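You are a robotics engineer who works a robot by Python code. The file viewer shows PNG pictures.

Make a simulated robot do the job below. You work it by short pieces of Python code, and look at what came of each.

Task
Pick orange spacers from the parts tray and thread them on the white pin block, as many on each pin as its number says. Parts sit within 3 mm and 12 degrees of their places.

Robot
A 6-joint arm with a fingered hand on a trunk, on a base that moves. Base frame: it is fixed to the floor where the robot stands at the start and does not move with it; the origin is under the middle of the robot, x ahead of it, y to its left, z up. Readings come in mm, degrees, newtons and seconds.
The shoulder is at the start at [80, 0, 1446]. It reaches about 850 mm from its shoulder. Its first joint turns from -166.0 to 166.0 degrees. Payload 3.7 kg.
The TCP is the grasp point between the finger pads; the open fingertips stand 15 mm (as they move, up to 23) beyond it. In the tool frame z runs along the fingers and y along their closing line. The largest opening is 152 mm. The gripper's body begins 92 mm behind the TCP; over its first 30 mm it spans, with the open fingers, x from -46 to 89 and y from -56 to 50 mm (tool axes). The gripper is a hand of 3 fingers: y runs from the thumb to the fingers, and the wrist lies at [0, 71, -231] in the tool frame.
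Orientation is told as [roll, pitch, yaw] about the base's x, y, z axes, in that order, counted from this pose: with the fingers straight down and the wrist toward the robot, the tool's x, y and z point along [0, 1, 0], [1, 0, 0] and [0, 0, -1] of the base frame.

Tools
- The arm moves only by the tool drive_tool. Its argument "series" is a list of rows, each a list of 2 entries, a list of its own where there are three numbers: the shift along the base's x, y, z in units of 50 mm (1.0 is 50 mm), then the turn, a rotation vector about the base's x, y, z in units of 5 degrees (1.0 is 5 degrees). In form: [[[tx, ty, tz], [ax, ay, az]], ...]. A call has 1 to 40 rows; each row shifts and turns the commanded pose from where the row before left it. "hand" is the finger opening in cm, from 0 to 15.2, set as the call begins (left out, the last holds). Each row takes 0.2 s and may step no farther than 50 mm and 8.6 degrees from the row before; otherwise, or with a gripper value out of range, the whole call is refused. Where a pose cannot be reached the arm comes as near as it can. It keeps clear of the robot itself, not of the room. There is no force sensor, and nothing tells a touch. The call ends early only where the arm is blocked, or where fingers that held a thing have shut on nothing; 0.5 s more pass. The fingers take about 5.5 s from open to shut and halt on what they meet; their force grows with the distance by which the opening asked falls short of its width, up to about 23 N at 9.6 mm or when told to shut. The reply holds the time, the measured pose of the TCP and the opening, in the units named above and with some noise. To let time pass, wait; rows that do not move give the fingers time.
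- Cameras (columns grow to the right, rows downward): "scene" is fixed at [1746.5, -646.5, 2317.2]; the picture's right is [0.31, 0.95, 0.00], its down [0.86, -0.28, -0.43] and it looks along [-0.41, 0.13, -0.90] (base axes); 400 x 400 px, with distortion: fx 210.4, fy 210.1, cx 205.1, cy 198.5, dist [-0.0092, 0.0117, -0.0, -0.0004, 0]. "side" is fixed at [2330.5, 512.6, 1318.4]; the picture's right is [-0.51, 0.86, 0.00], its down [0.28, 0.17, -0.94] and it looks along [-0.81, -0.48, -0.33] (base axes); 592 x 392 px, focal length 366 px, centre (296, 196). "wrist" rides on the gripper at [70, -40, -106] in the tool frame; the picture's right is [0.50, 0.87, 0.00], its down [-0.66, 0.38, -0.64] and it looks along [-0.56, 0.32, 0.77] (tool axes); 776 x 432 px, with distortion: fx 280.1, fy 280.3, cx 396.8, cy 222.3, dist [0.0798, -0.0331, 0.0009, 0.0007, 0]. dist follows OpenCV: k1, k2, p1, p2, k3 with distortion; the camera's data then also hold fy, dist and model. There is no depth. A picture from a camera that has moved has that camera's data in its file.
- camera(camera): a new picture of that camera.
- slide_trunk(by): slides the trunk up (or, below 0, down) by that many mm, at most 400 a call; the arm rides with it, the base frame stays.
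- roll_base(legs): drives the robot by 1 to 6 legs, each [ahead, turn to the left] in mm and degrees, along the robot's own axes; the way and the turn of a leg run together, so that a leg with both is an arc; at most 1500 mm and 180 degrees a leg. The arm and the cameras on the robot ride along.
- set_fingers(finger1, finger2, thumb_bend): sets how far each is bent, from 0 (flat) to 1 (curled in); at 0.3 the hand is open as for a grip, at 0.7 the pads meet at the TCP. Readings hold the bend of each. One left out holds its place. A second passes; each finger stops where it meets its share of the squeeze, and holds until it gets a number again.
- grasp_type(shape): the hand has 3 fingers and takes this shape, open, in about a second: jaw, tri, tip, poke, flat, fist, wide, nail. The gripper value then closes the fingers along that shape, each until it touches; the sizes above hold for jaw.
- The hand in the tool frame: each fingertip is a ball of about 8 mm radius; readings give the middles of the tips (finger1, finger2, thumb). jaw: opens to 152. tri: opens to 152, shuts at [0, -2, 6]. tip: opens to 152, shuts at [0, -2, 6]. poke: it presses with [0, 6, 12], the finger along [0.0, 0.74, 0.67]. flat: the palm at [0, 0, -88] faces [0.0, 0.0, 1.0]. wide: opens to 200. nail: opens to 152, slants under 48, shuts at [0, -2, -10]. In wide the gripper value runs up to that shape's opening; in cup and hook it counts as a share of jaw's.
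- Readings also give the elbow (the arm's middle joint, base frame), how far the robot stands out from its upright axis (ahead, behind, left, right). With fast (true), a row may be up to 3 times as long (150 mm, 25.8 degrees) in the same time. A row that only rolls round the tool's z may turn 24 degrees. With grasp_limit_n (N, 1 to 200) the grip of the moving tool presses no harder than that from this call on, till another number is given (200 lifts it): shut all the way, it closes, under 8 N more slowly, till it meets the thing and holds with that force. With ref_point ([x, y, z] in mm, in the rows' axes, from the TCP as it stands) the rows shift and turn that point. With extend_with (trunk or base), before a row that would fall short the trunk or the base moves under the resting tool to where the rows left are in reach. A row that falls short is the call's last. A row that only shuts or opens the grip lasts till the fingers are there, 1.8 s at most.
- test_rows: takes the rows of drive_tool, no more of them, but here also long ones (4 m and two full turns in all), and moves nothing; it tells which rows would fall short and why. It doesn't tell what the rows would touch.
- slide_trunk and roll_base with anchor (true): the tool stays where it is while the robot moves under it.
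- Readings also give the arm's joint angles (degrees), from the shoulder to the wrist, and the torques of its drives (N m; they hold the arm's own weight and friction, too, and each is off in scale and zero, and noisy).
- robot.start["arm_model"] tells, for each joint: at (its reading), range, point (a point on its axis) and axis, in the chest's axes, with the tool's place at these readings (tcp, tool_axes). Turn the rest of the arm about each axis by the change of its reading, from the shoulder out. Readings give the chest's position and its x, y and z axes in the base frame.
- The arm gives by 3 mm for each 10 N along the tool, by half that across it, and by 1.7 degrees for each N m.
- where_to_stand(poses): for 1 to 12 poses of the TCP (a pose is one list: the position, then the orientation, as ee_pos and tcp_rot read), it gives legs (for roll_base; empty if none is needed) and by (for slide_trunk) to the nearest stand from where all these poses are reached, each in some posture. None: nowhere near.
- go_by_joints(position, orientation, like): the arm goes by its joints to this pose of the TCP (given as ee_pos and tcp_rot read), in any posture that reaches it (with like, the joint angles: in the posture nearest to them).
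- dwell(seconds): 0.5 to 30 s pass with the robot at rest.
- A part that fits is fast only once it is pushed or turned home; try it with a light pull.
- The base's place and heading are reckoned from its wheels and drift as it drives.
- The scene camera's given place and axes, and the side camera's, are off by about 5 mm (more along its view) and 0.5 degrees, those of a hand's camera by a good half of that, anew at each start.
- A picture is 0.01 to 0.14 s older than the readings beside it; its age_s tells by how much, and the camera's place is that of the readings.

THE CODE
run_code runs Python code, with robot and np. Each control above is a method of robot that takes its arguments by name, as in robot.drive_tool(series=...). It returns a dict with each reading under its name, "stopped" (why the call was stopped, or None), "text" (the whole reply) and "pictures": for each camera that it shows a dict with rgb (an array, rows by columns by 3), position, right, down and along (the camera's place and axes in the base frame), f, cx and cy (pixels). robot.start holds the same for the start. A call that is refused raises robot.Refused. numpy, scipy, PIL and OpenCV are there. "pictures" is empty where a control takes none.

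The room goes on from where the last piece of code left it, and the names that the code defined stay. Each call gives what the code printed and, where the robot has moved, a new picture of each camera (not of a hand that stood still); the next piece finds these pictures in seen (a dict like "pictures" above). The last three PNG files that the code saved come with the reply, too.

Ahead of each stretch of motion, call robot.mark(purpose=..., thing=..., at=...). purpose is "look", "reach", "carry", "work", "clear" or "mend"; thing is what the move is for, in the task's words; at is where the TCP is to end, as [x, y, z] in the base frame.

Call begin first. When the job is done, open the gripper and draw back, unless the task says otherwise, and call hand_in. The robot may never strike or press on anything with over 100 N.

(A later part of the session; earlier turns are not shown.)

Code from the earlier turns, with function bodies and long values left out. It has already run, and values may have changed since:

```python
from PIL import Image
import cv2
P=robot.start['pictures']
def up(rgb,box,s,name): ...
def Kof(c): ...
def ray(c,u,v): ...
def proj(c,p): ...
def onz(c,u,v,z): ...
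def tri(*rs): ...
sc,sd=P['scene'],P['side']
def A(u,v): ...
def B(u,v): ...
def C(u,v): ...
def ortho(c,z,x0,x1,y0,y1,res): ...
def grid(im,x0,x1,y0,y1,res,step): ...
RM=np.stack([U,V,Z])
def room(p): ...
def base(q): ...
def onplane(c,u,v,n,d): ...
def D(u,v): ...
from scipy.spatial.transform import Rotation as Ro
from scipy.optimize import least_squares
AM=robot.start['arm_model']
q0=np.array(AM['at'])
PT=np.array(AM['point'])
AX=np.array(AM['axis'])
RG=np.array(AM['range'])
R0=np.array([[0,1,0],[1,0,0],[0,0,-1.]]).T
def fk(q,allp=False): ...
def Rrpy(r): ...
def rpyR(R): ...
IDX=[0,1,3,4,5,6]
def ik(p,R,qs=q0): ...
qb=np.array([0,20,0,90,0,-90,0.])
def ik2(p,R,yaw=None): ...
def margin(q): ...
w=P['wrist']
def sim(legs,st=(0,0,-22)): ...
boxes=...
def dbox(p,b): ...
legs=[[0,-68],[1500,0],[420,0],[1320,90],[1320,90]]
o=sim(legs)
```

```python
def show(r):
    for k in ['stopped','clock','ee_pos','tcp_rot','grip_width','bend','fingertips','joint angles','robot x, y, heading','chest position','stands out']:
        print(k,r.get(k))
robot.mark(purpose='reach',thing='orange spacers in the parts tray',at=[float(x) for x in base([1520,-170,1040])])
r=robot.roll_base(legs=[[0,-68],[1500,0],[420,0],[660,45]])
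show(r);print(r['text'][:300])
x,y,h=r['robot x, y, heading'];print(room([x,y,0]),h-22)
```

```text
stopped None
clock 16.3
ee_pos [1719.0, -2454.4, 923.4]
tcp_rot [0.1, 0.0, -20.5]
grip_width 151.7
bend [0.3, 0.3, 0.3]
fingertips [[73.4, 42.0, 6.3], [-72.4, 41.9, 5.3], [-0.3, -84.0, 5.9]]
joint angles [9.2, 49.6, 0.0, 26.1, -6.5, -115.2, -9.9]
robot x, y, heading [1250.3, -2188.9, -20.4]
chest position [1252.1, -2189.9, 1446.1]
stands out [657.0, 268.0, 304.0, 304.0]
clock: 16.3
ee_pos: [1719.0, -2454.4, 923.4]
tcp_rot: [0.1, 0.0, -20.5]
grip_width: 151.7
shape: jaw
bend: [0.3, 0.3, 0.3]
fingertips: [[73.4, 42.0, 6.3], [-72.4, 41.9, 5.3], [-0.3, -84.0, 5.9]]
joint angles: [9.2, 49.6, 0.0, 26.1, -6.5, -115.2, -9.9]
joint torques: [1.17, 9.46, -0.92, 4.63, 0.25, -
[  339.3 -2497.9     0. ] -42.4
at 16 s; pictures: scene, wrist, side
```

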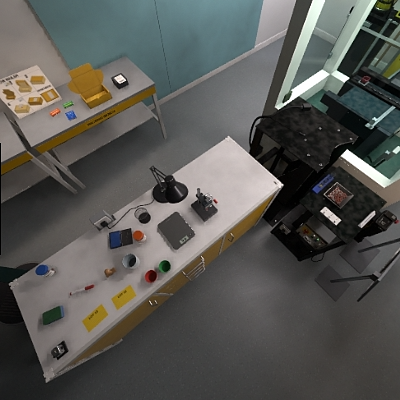

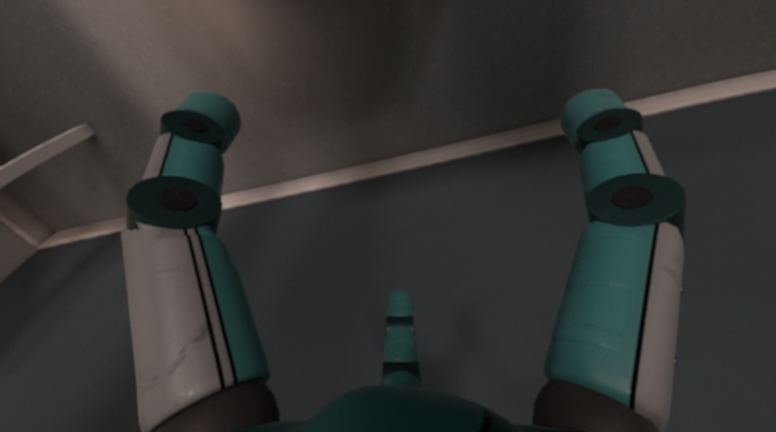

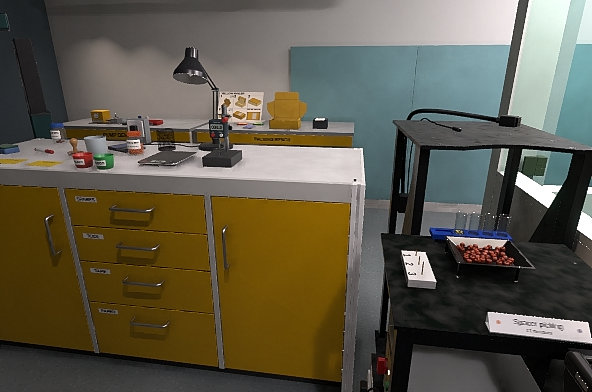

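```python
w=seen['wrist']
for p in [(50,234),(225,196),(400,156),(555,121),(770,71),(92,133)]: print(p,room(onz(w,*p,0)))
def overlay(c,pts,s,box,name,col=(255,255,0),gain=1):
    im=Image.fromarray(np.clip(255*(c['rgb']/255.)**(1/gain),0,255).astype(np.uint8)).crop(box);im=np.array(im.resize((int(im.width*s),int(im.height*s)),Image.BICUBIC))
    if len(pts):
      for u,v in proj(c,np.array(pts)):
        if abs(u)<1e4 and abs(v)<1e4: cv2.circle(im,(int(round((u+.5-box[0])*s)),int(round((v+.5-box[1])*s))),1,col,-1)
    Image.fromarray(im).save(name)
a=np.radians(np.arange(0,360,5))
ring=lambda x,y,z,R: np.stack([x+R*np.cos(a),y+R*np.sin(a),z+0*a],1)
overlay(seen['scene'],np.r_[ring(x,y,250,268)],5,(0,220,150,400),'a.png',gain=1.8)
```

```text
(50, 234) [-1124.3 -3401.2     0. ]
(225, 196) [ -194.6 -3379.5     0. ]
(400, 156) [  591.3 -3352.1     0. ]
(555, 121) [ 1162.9 -3343.5     0. ]
(770, 71) [ 1815.5 -3320.8     0. ]
(92, 133) [ -492.4 -3029.7     0. ]
at 16 s; pictures: a.png
```

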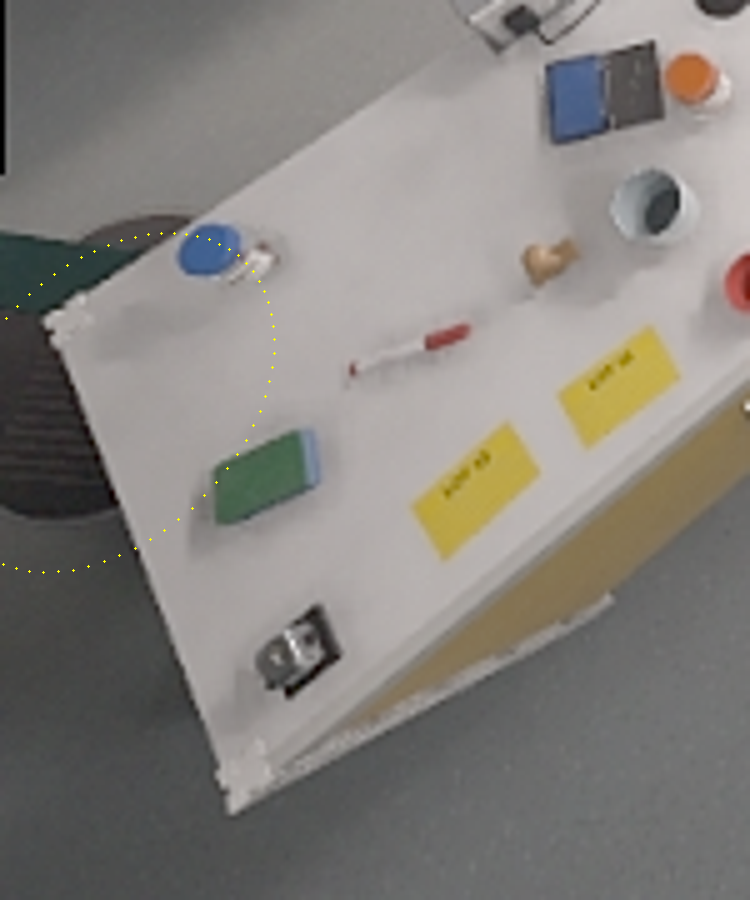

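```python
r=robot.roll_base(legs=[[1280,89]])
show(r)
x,y,h=r['robot x, y, heading'];print(room([x,y,0]),h-22)
```

```text
stopped None
clock 23.3
ee_pos [2562.1, -1248.6, 923.4]
tcp_rot [0.0, 0.1, 68.5]
grip_width 151.7
bend [0.3, 0.3, 0.3]
fingertips [[73.4, 42.0, 6.3], [-72.4, 41.9, 5.3], [-0.3, -84.0, 5.9]]
joint angles [9.2, 49.5, 0.0, 26.2, -6.5, -115.3, -9.9]
robot x, y, heading [2286.2, -1711.5, 68.5]
chest position [2287.8, -1710.3, 1446.2]
stands out [656.0, 268.0, 304.0, 304.0]
[ 1478.6 -2443.3     0. ] 46.5
at 23 s; pictures: scene, wrist, side
```

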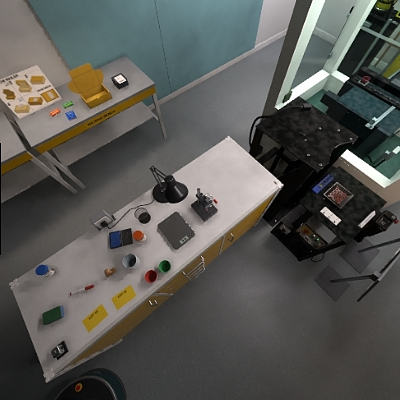

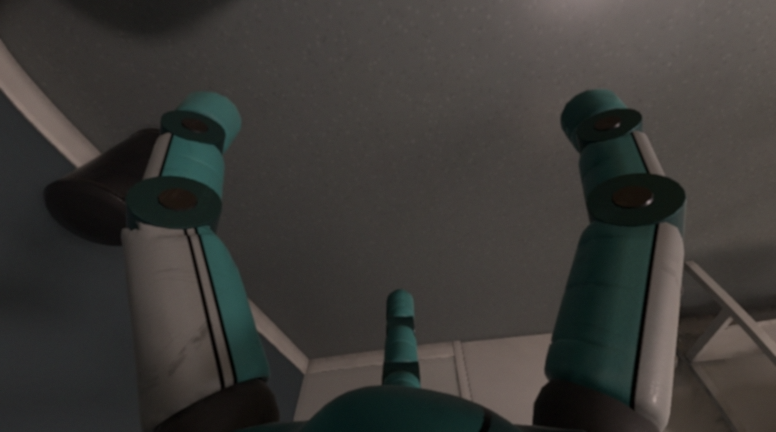

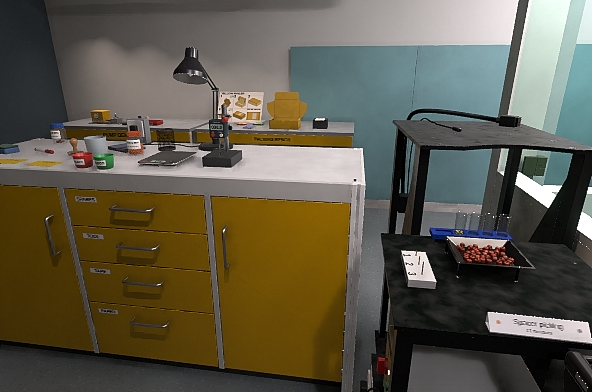

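```python
w=seen['wrist']
for p in [(5,48),(98,150),(255,303),(308,358),(455,342),(690,263)]: print(p,room(onz(w,*p,0)))
overlay(seen['scene'],np.r_[ring(x,y,250,268),ring(x,y,20,268)],6,(0,300,180,400),'a.png',gain=1.8)
overlay(P['scene'],np.r_[ring(0,0,250,268),ring(0,0,20,268)],8,(170,100,270,180),'b.png',gain=1.8)
```

```text
(5, 48) [ 1684.7 -3332.5     0. ]
(98, 150) [ 2055.2 -3322.4     0. ]
(255, 303) [ 3096.1 -3303.6     0. ]
(308, 358) [ 3850.8 -3301.4     0. ]
(455, 342) [ 3876.9 -2159.      0. ]
(690, 263) [3290.6 -896.8    0. ]
at 23 s; pictures: a.png, b.png
```

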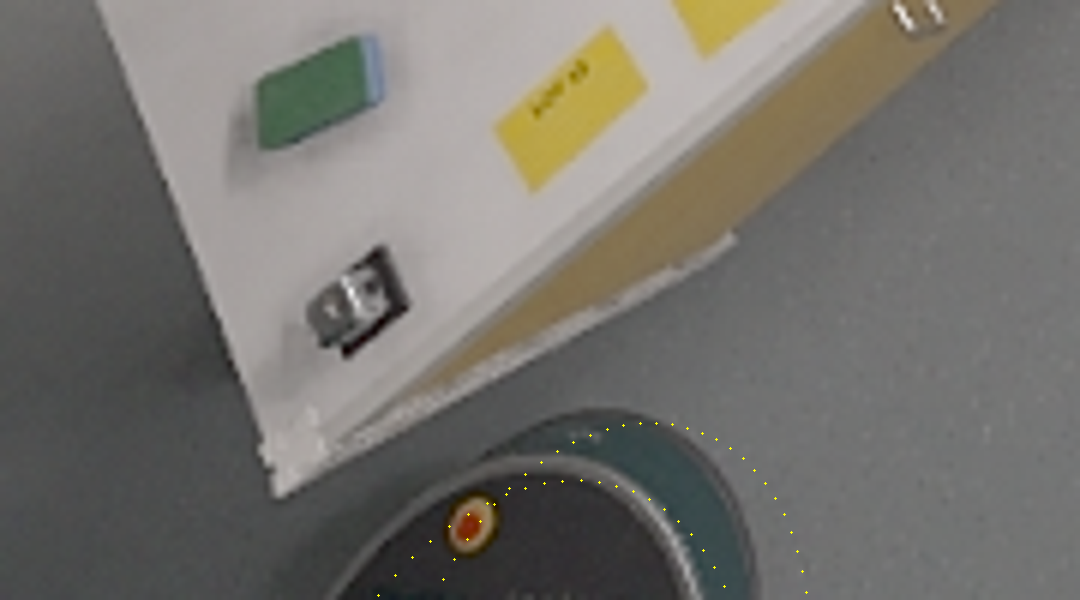

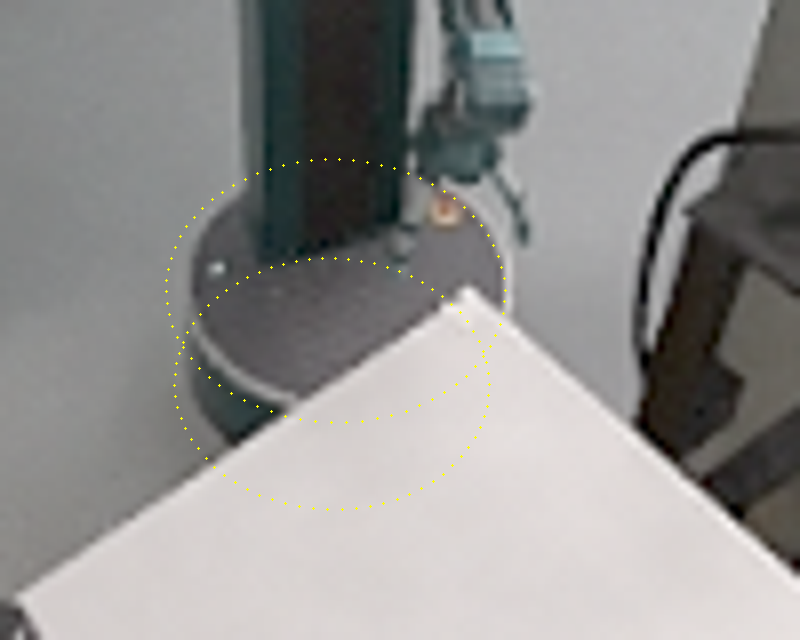

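```python
for zb in (240,270,300):
    b0=onz(sc,170+444/8-.5,100+210/8-.5,zb);b1=onz(sc,472/6-.5,300+525/6-.5,zb)
    Rz=Ro.from_euler('z',h-1.2,degrees=True).as_matrix()
    print(b0,room(b1-Rz@b0))
legs=[[600,48],[700,0]]
o=sim(legs,(1415,-2465,45.3))
for n,b in boxes.items():
    r_=[]
    for (x_,y_,rad) in [(0,0,304),(530,-85,93),(601,-84,55)]:
        c,s=np.cos(np.radians(o[:,2])),np.sin(np.radians(o[:,2]))
        r_.append(round(min(dbox(p,b) for p in zip(o[:,0]+c*x_-s*y_,o[:,1]+s*x_+c*y_))-rad))
    print(n,r_)
```

```text
[-103.7  222.5  240. ] [ 1460.9 -2476.4     0. ]
[-77. 210. 270.] [ 1435.3 -2470.1     0. ]
[-50.2 197.4 300. ] [ 1409.7 -2463.8     0. ]
   1621 -1920 93.3
   1581 -1221 93.3
bench [67, 332, 365]
pack [1659, 2082, 2115]
wall [620, 1155, 1245]
cart [617, 294, 261]
at 23 s; pictures: none, as the robot has not moved
```

```python
r=robot.roll_base(legs=[[600,47],[650,0]])
show(r)
x,y,h=r['robot x, y, heading'];print(room([x,y,0]),h-22)
```

```text
stopped None
clock 29.8
ee_pos [1844.3, -9.1, 920.7]
tcp_rot [0.0, 0.3, 115.1]
grip_width 151.7
bend [0.3, 0.3, 0.3]
fingertips [[73.4, 42.0, 6.3], [-72.4, 41.9, 5.3], [-0.3, -84.0, 5.9]]
joint angles [9.2, 49.5, 0.0, 26.3, -6.6, -115.3, -9.9]
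robot x, y, heading [1992.0, -525.9, 115.2]
chest position [1992.2, -522.8, 1446.3]
stands out [658.0, 268.0, 304.0, 304.0]
[ 1649.9 -1233.8     0. ] 93.2
at 30 s; pictures: scene, wrist, side
```

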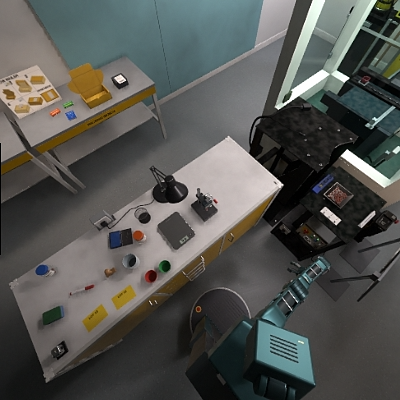

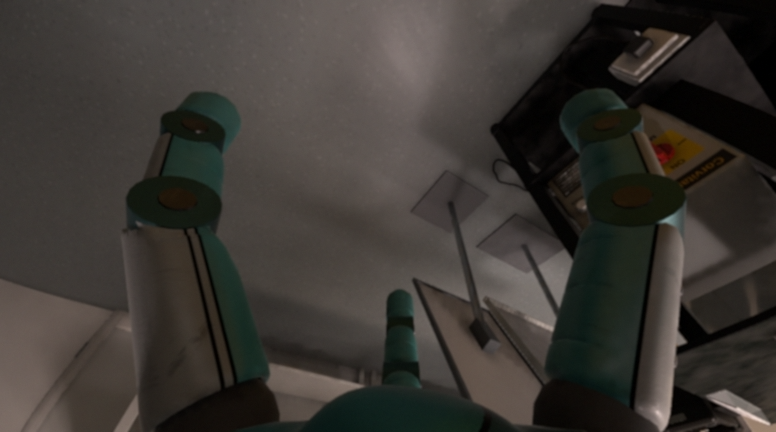

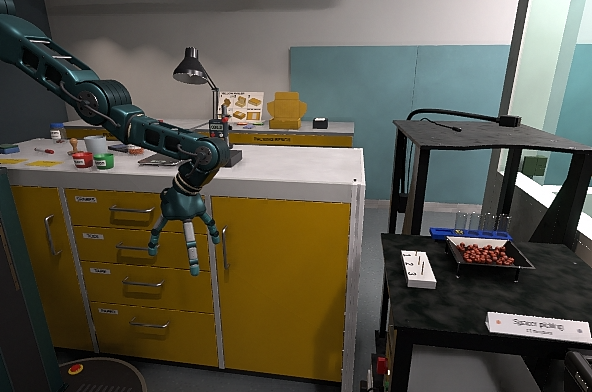

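```python
w=seen['wrist']
pw=[(446,170),(488,195),(452,232),(411,211),(516,214),(477,246),(528,272)]
ps=[(945,840),(985,795),(1050,850),(1010,903),(1018,762),(1080,820),(1140,757)]
for a_,b_ in zip(pw,ps): print(room(onz(w,*a_,5)),room(onz(sc,*C(*b_),5)))
def tips(r): return np.array(r['ee_pos'])+np.array(r['fingertips'])@Rrpy(r['tcp_rot']).T
T=tips(r);print([room(t) for t in T]);print(proj(sd,T))
overlay(seen['side'],T,8,(130,170,250,290),'a.png',gain=1.5)
overlay(P['side'],tips(robot.start),8,(330,90,420,180),'b.png',gain=1.5)
overlay(seen['scene'],np.r_[T,ring(x,y,270,245)],6,(170,230,350,370),'c.png',gain=1.5)
```

```text
[2014.8 -260.7    5. ] [1973.5 -283.2    5. ]
[2011.6  -28.8    5. ] [1971.   -53.9    5. ]
[2263.8  -17.7    5. ] [2222.4  -34.3    5. ]
[2266.9 -259.3    5. ] [2232.2 -276.5    5. ]
[2019.2  152.6    5. ] [1977.5  133.2    5. ]
[2268.2  149.5    5. ] [2232.7  129.7    5. ]
[2263.9  515.8    5. ] [2248.4  486.7    5. ]
[array([1631. , -661.4,  914.2]), array([1776.6, -653.6,  915.2]), array([1711.4, -783.2,  915.2])]
[[230.9 253.6]
 [210.7 289.1]
 [164.4 266.7]]
at 30 s; pictures: a.png, b.png, c.png
```

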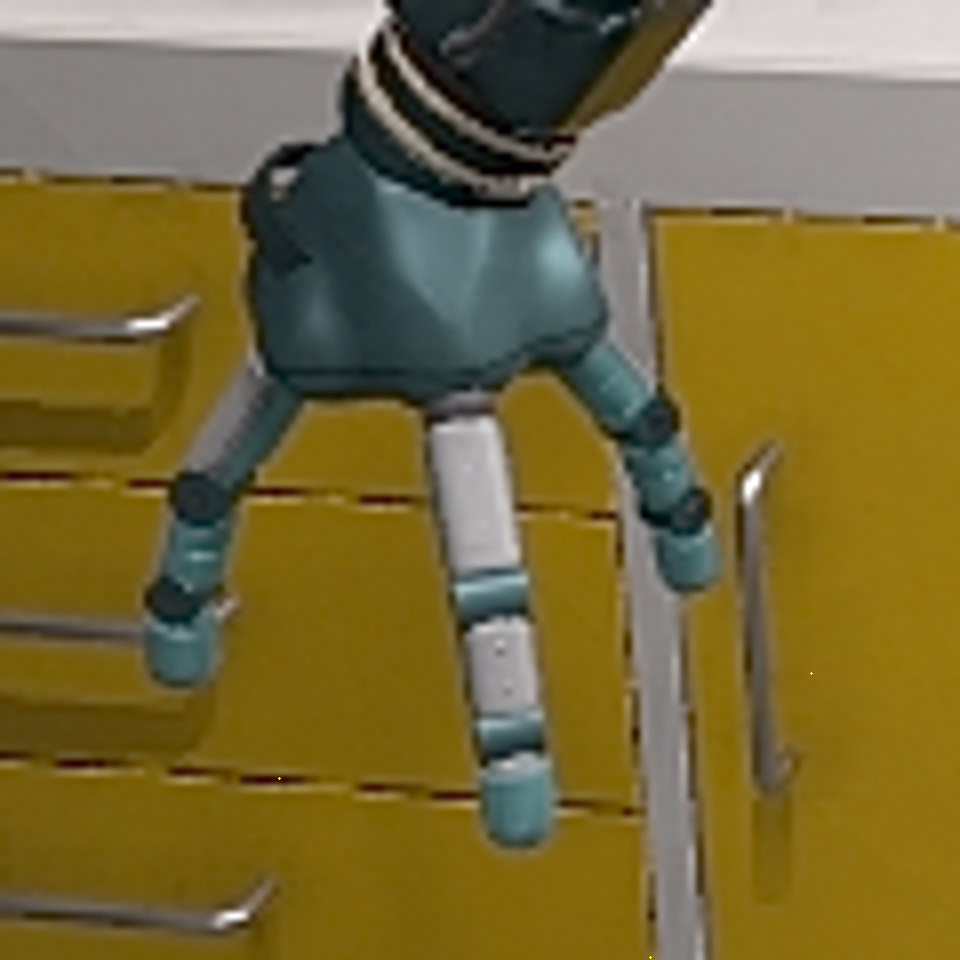

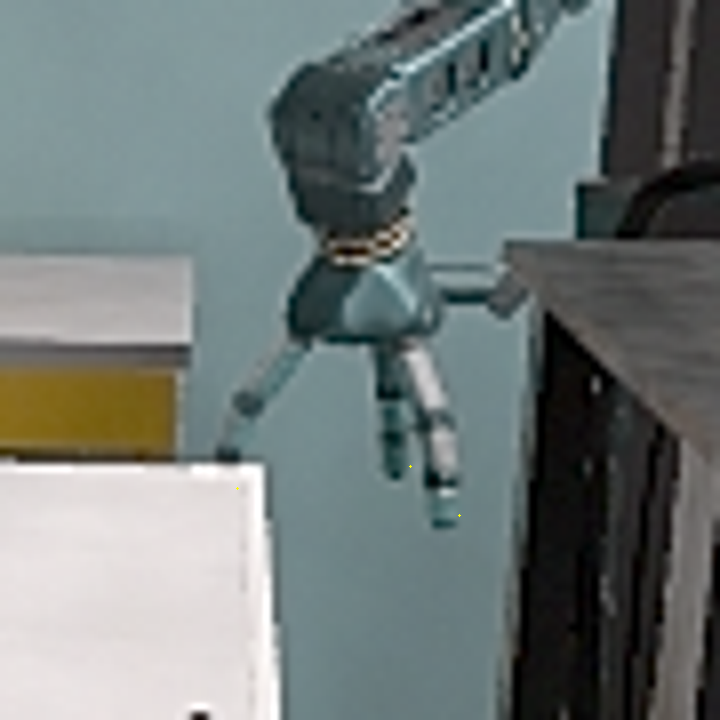

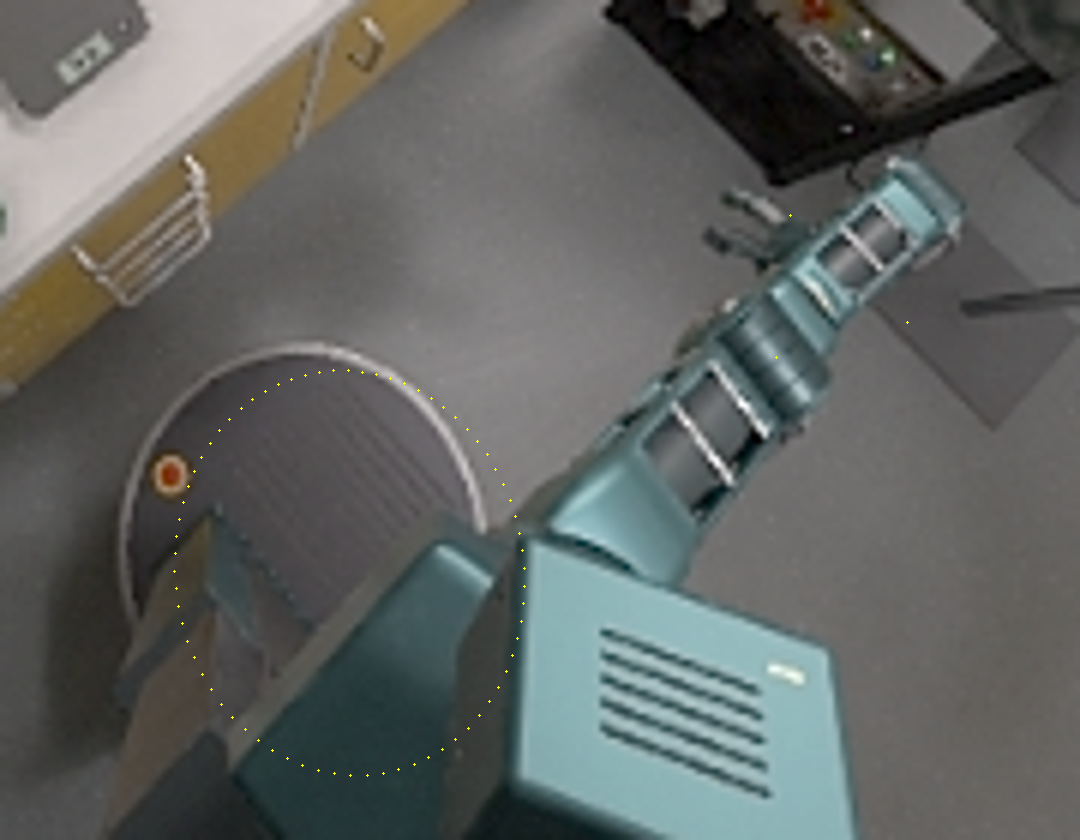

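```python
def chestT(r): return np.array(r['chest position']),np.array(r['chest axes']).T
cp,cR=chestT(r);print(cR)
Rh=Ro.from_euler('z',h,degrees=True).as_matrix()
prel=np.array([570,40,-425.])
q,e=ik2(prel,Rrpy([0,0,-135]));print(q,e)
pt=cp+Rh@prel
robot.mark(purpose='reach',thing='orange spacers in the parts tray',at=[float(v) for v in pt+Rh@np.array([620,0,0])])
r=robot.go_by_joints(position=[float(v) for v in pt],orientation=[0,0,float(h-135)],like=[float(v) for v in q])
show(r)
if r['stopped'] is None:
    w0=robot.camera(camera='wrist');print(w0.keys())
    r=robot.roll_base(legs=[[470,0]]);show(r)
print(room(r['ee_pos']))
```

```text
[[-0.4 -0.9 -0. ]
 [ 0.9 -0.4  0. ]
 [-0.   0.   1. ]]
[  1.3  28.1   0.   89.4  27.7 -87.7 140.1] 7.271854912398207e-12
stopped None
clock 33.3
ee_pos [1713.4, -24.5, 1020.6]
tcp_rot [0.0, 0.1, -19.9]
grip_width 151.7
bend [0.3, 0.3, 0.3]
fingertips [[73.4, 42.0, 6.3], [-72.4, 41.9, 5.3], [-0.3, -84.0, 5.9]]
joint angles [1.1, 28.6, 0.0, 88.6, 27.7, -87.4, 140.1]
robot x, y, heading [1988.9, -525.1, 115.0]
chest position [1993.8, -526.0, 1446.0]
stands out [681.0, 268.0, 304.0, 304.0]
dict_keys(['stopped', 'text', 'taken', 'pictures'])
stopped None
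clock 36.3
ee_pos [1516.0, 396.9, 1021.7]
tcp_rot [0.1, 0.1, -19.5]
grip_width 151.7
bend [0.3, 0.3, 0.3]
fingertips [[73.4, 42.0, 6.3], [-72.4, 41.9, 5.3], [-0.3, -84.0, 5.9]]
joint angles [1.1, 28.7, 0.0, 88.4, 27.7, -87.3, 139.9]
robot x, y, heading [1795.5, -102.4, 115.5]
chest position [1799.1, -103.7, 1447.4]
stands out [679.0, 268.0, 304.0, 304.0]
[1554.3 -199.9 1021.7]
at 36 s; pictures: scene, wrist, side
```

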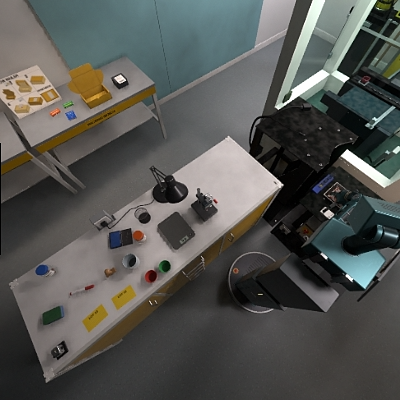

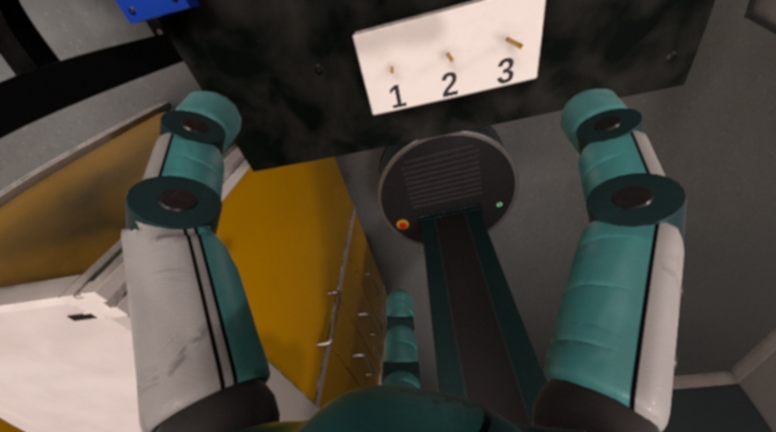

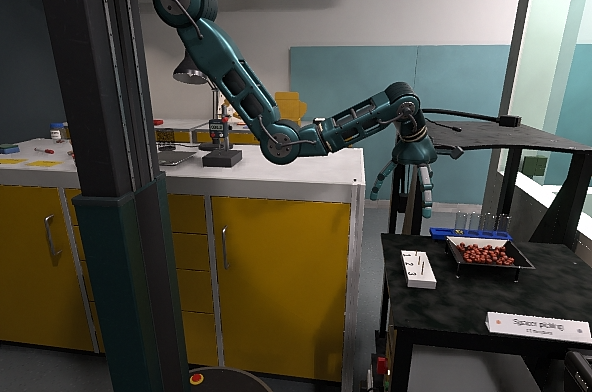

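```python
def snap(cam='wrist',n=6):
    cs=[robot.camera(camera=cam)['pictures'][cam] for i in range(n)]
    c=dict(cs[0]);c['rgbf']=np.mean([k['rgb'].astype(np.float32) for k in cs],0);c['rgb']=np.round(c['rgbf']).astype(np.uint8)
    for k in ['position','right','down','along']: c[k]=np.mean([j[k] for j in cs],0)
    c['sd']=np.std([j['position'] for j in cs],0)
    return c
wA=snap();print(wA['sd'],wA['position']);print(w0['text'],w0['taken'])
for p in [(353,34),(374,114),(537,77),(393,72),(447,54),(507,39)]: print(p,room(onz(wA,*p,880)))
for p in [(254,169),(685,84)]: print(p,room(onz(wA,*p,860)))
print(room(r['chest position']))
overlay(wA,[],5,(340,0,560,130),'a.png')
sA=snap('side',10)
overlay(sA,[],12,(435,225,540,285),'b.png',gain=1.3)
```

```text
[0. 0. 0.] [1501.4  477.  1128.9]
taken 
(353, 34) [1533.4 -142.8  880. ]
(374, 114) [1534.  -200.4  880. ]
(537, 77) [1667.5 -199.8  880. ]
(393, 72) [1556.9 -172.3  880. ]
(447, 54) [1599.5 -168.9  880. ]
(507, 39) [1643.  -168.9  880. ]
(254, 169) [1391.5 -238.3  860. ]
(685, 84) [1798.  -238.6  860. ]
[1629.2 -770.1 1447.4]
at 36 s; pictures: a.png, b.png
```

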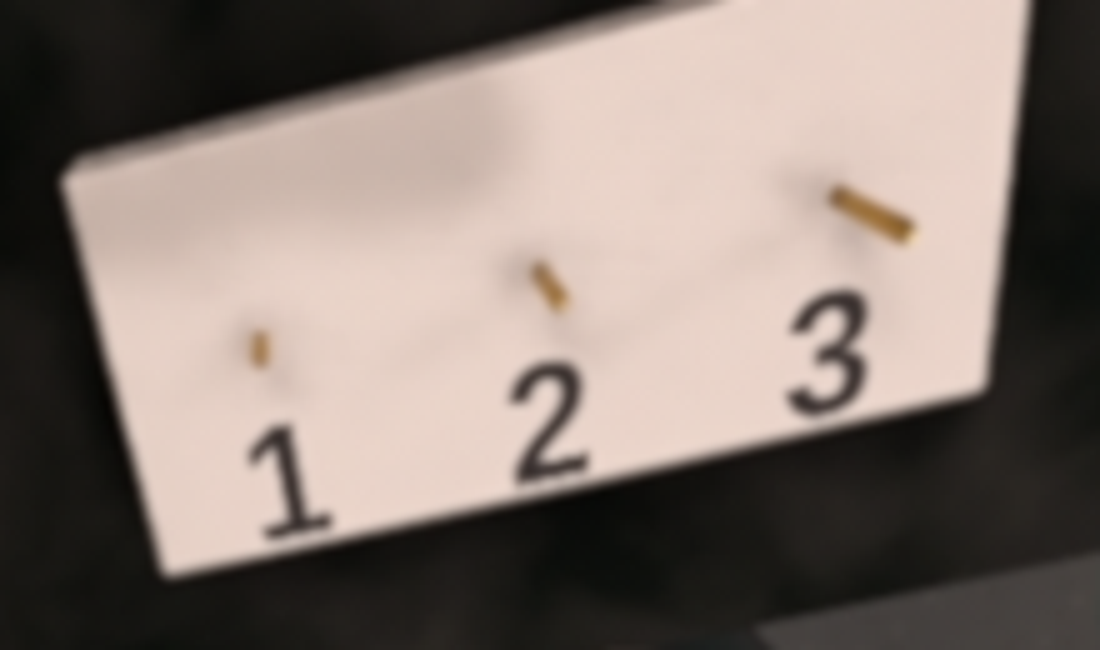

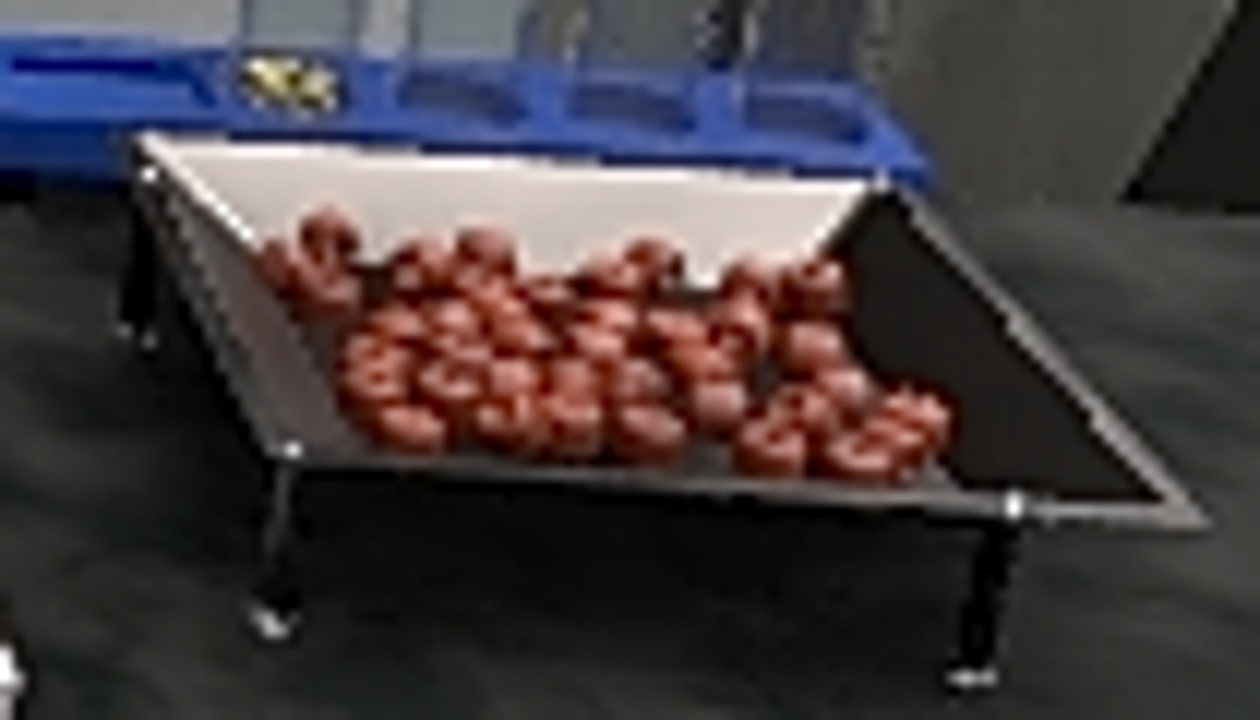

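```python
r=robot.roll_base(legs=[[180,0]]);show(r)
print(room(r['ee_pos']))
wB=snap()
overlay(wB,[],5,(280,0,500,150),'a.png',gain=1.3)
```

```text
stopped None
clock 38.0
ee_pos [1436.1, 557.3, 1023.3]
tcp_rot [0.2, 0.0, -19.5]
grip_width 151.7
bend [0.3, 0.3, 0.3]
fingertips [[73.4, 42.0, 6.3], [-72.4, 41.9, 5.3], [-0.3, -84.0, 5.9]]
joint angles [1.1, 28.7, 0.0, 88.4, 27.7, -87.3, 139.9]
robot x, y, heading [1717.9, 61.1, 115.6]
chest position [1720.4, 58.7, 1445.8]
stands out [678.0, 268.0, 304.0, 304.0]
[1540.3  -21.3 1023.3]
at 38 s; pictures: scene, wrist, side, a.png
```

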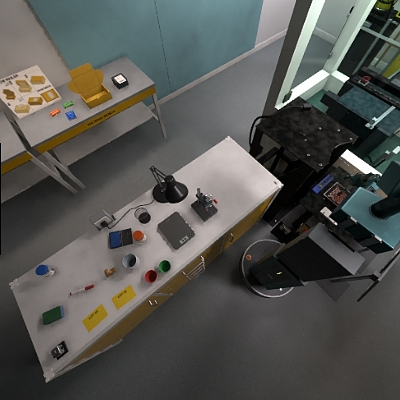

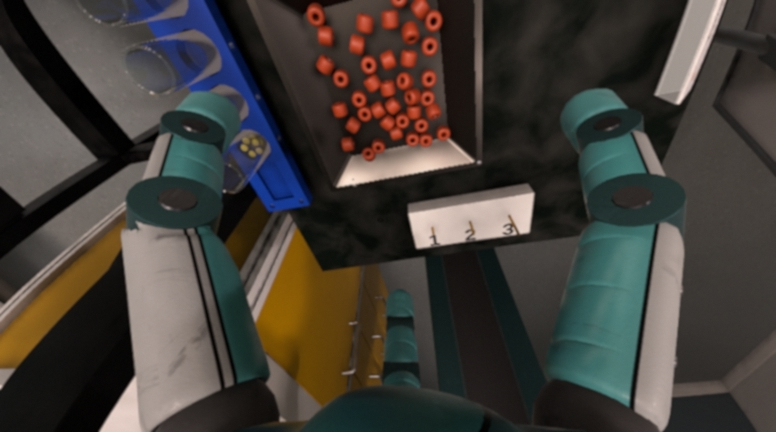

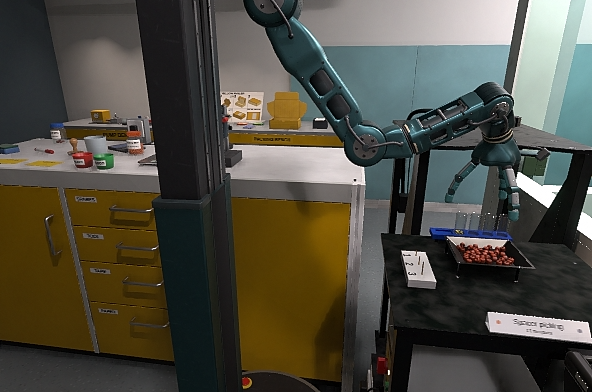

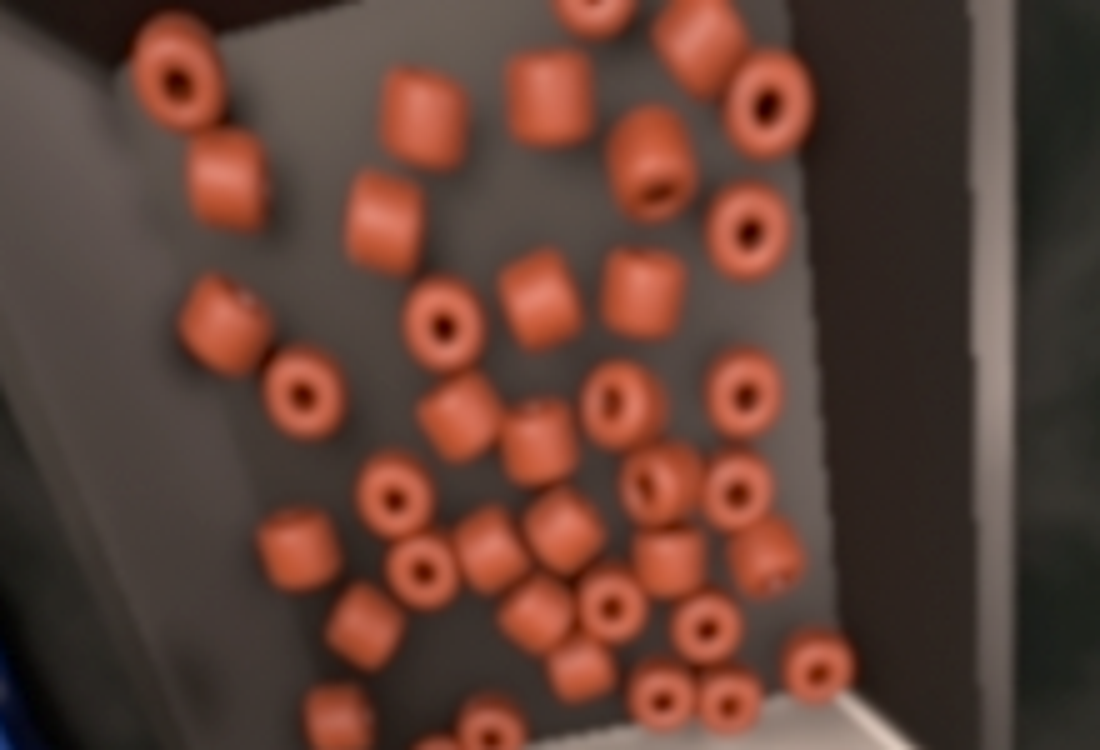

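```python
overlay(wB,[],8,(400,170,545,260),'a.png')
def orthoR(c,z,u0,u1,v0,v1,res,step=10,gain=1.3):
    us=np.arange(u0,u1,res);vs=np.arange(v1,v0,-res)
    VV,UU=np.meshgrid(vs,us,indexing='ij')
    pts=np.stack([UU.ravel(),VV.ravel(),np.full(UU.size,z)],1)@RM
    uv=proj(c,pts).astype(np.float32).reshape(*UU.shape,2)
    im=cv2.remap(c['rgb'],uv[...,0],uv[...,1],cv2.INTER_CUBIC)
    im=np.clip(255*(im/255.)**(1/gain),0,255).astype(np.uint8)
    for u in range(int(np.ceil(u0/step))*step,int(u1),step):
        cv2.putText(im,str(u),(int((u-u0)/res)-14,10),0,.35,(255,255,0))
        for v in range(int(np.ceil(v0/step))*step,int(v1),step):
            cv2.circle(im,(int(round((u-u0)/res)),int(round((v1-v)/res))),1,(0,255,255),-1)
    for v in range(int(np.ceil(v0/step))*step,int(v1),step): cv2.putText(im,str(v),(0,int((v1-v)/res)+3),0,.35,(255,255,0))
    return im
Image.fromarray(orthoR(wB,885,1450,1630,-90,80,1/6)).save('b.png')
overlay(sA,[],14,(395,240,445,295),'c.png')
```

```text
at 38 s; pictures: a.png, b.png, c.png
```

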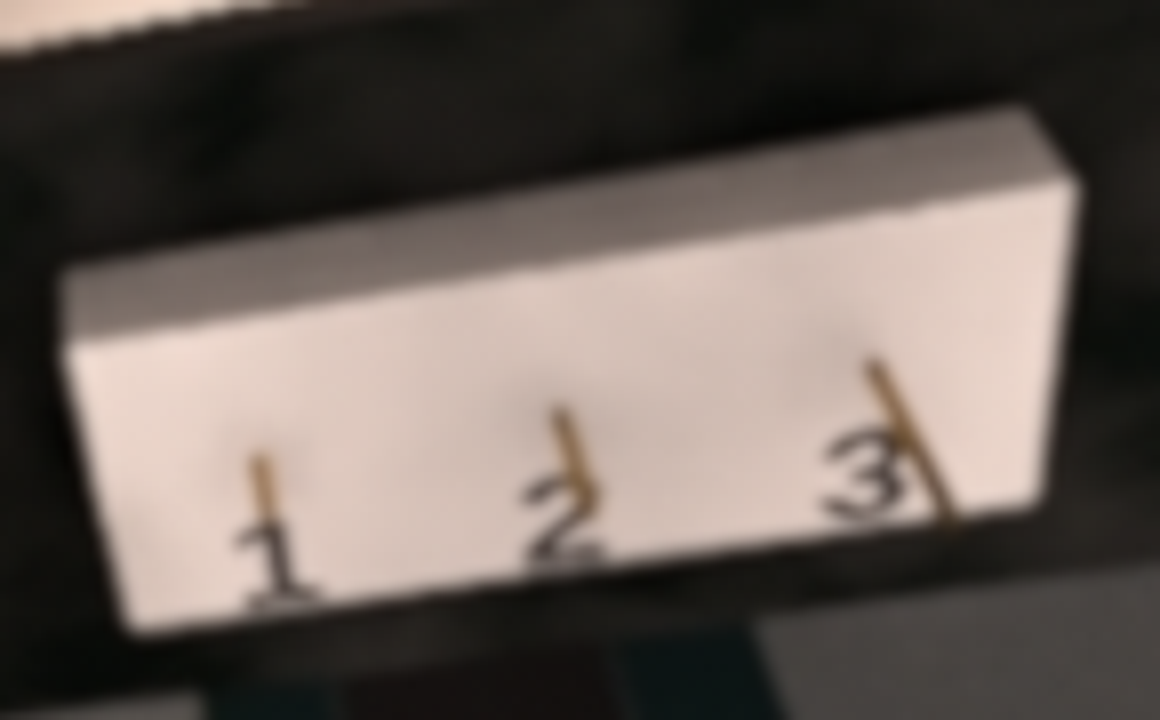

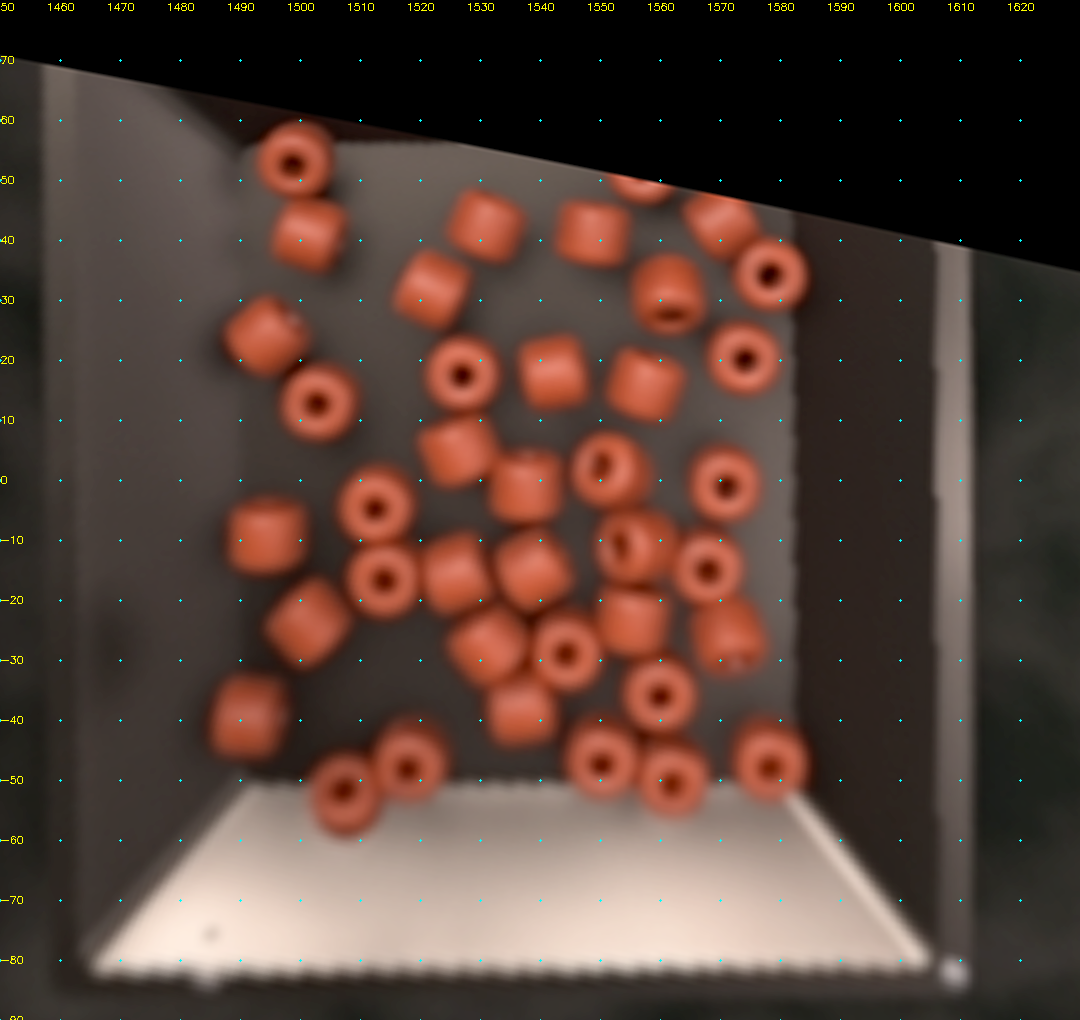

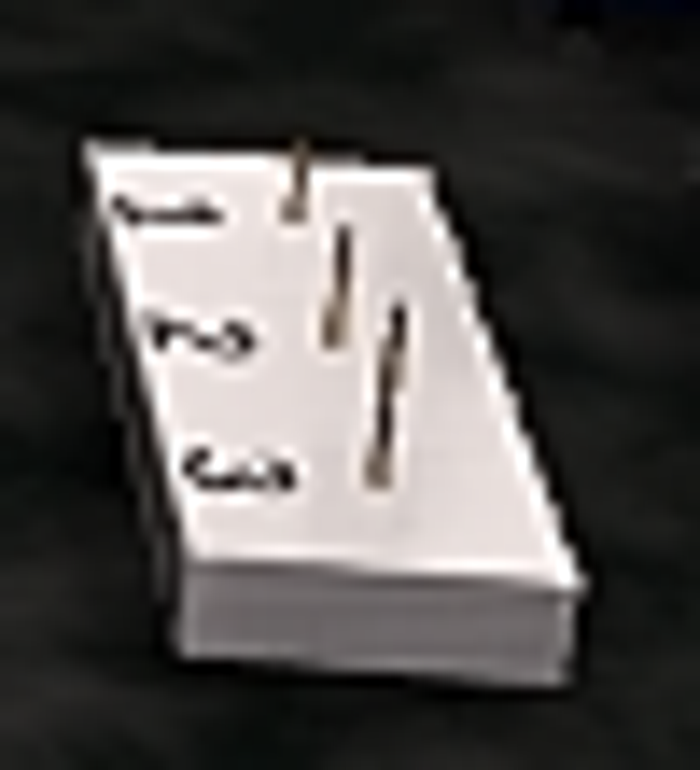

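```python
def px(box,s): return lambda u,v:(box[0]+u/s-.5,box[1]+v/s-.5)
a_=px((340,0),5);b_=px((400,170),8);s_=px((395,240),14)
pts={'c1':((60,180),(62,347),(433,172)),'c2':((165,581),(128,640),(85,147)),'c3':((988,389),(1043,505),(188,560)),
'p1':((260,337),(261,458),(293,217)),'p2':((539,268),(560,410),(333,345)),'p3':((837,195),(873,364),(377,485)),
't1':((260,361),(270,522),(300,143)),'t2':((562,303),(591,513),(346,226)),'t3':((908,234),(950,523),(399,300))}
PW={}
for k,(a1,b1,s1) in pts.items():
    p,e=tri(ray(wA,*a_(*a1)),ray(wB,*b_(*b1)));PW[k]=p;print(k,room(p),np.round(e,2),proj(sA,p)[0]-np.array(s_(*s1)))
print(room(tri(ray(wA,254,169),ray(wB,322,270))[0]))
```

```text
c1 [1529.4 -144.9  864.5] [0.2 0.2] [26.5 16. ]
c2 [1529.8 -205.9  866.9] [0.5 0.5] [25.2 15. ]
c3 [1672.7 -204.2  866.8] [0. 0.] [31.  20.3]
p1 [1555.7 -171.3  866.1] [0. 0.] [27.6 16.9]
p2 [1601.3 -171.2  865.6] [0.1 0.1] [29.3 18.6]
p3 [1646.8 -171.4  865.6] [0.3 0.3] [31.1 20.3]
t1 [1555.7 -171.8  880.3] [0.1 0.1] [27.7 16.9]
t2 [1601.5 -172.   887.9] [0.4 0.4] [29.4 18.4]
t3 [1646.3 -171.2  900.6] [0.2 0.2] [31.9 19.1]
[1378.3 -246.7  841.3]
at 38 s; pictures: none, as the robot has not moved
```

```python
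def modcam(c,d):
    R=Ro.from_rotvec(np.radians(d[3:6])).as_matrix();k=dict(c)
    k['position']=c['position']+d[:3]
    for n in ['right','down','along']: k[n]=R@c[n]
    return k
X=np.array([PW[k] for k in pts]);Y=np.array([s_(*pts[k][2]) for k in pts])
s=least_squares(lambda d:np.r_[(proj(modcam(sA,d),X)-Y).ravel()/.4,d[3:]/np.array([.5,.5,1.2])],np.zeros(6));print(s.x,s.fun)
dS=s.x;sA2=modcam(sA,dS)
t_=px((435,225),12)
def wpix(u,v): return proj(wB,base([u,v,885]))[0]
for n,wp,sp in [('rim nl',wpix(1609,-82),t_(291,450)),('sp',wpix(1574.2,20.2),t_(770,440)),('sp',wpix(1578.3,34.3),t_(853,447)),('sp',wpix(1571,-1),t_(647,422)),('sp',wpix(1578.4,-48),t_(410,420))]:
    p,e=tri(ray(wB,*wp),ray(sA2,*sp));print(n,room(p),e)
sB=modcam(snap('side',6),dS)
overlay(sB,tips(r),8,(430,120,560,240),'a.png',gain=1.5)
```

```text
[ 25.   82.7 -12.1  -0.5  -0.1   0.6] [-1.2 -0.5 -0.4 -2.  -0.2 -1.2  0.7  0.4  0.5  0.9  0.   0.9  0.4  0.9
 -0.2  1.2  0.3 -0.6 -0.9 -0.2  0.5]
rim nl [1609.   -83.9  883.3] [0.8964909820119016, 0.896490982011863]
sp [1574.    16.4  874.1] [2.2234289636719295, 2.223428963671753]
sp [1577.9   30.7  875.8] [2.890967834435193, 2.890967834435095]
sp [1570.7   -5.5  874.4] [2.0476914367363963, 2.0476914367363643]
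sp [1578.7  -53.2  875.7] [1.074892778087434, 1.0748927780873487]
at 38 s; pictures: a.png
```

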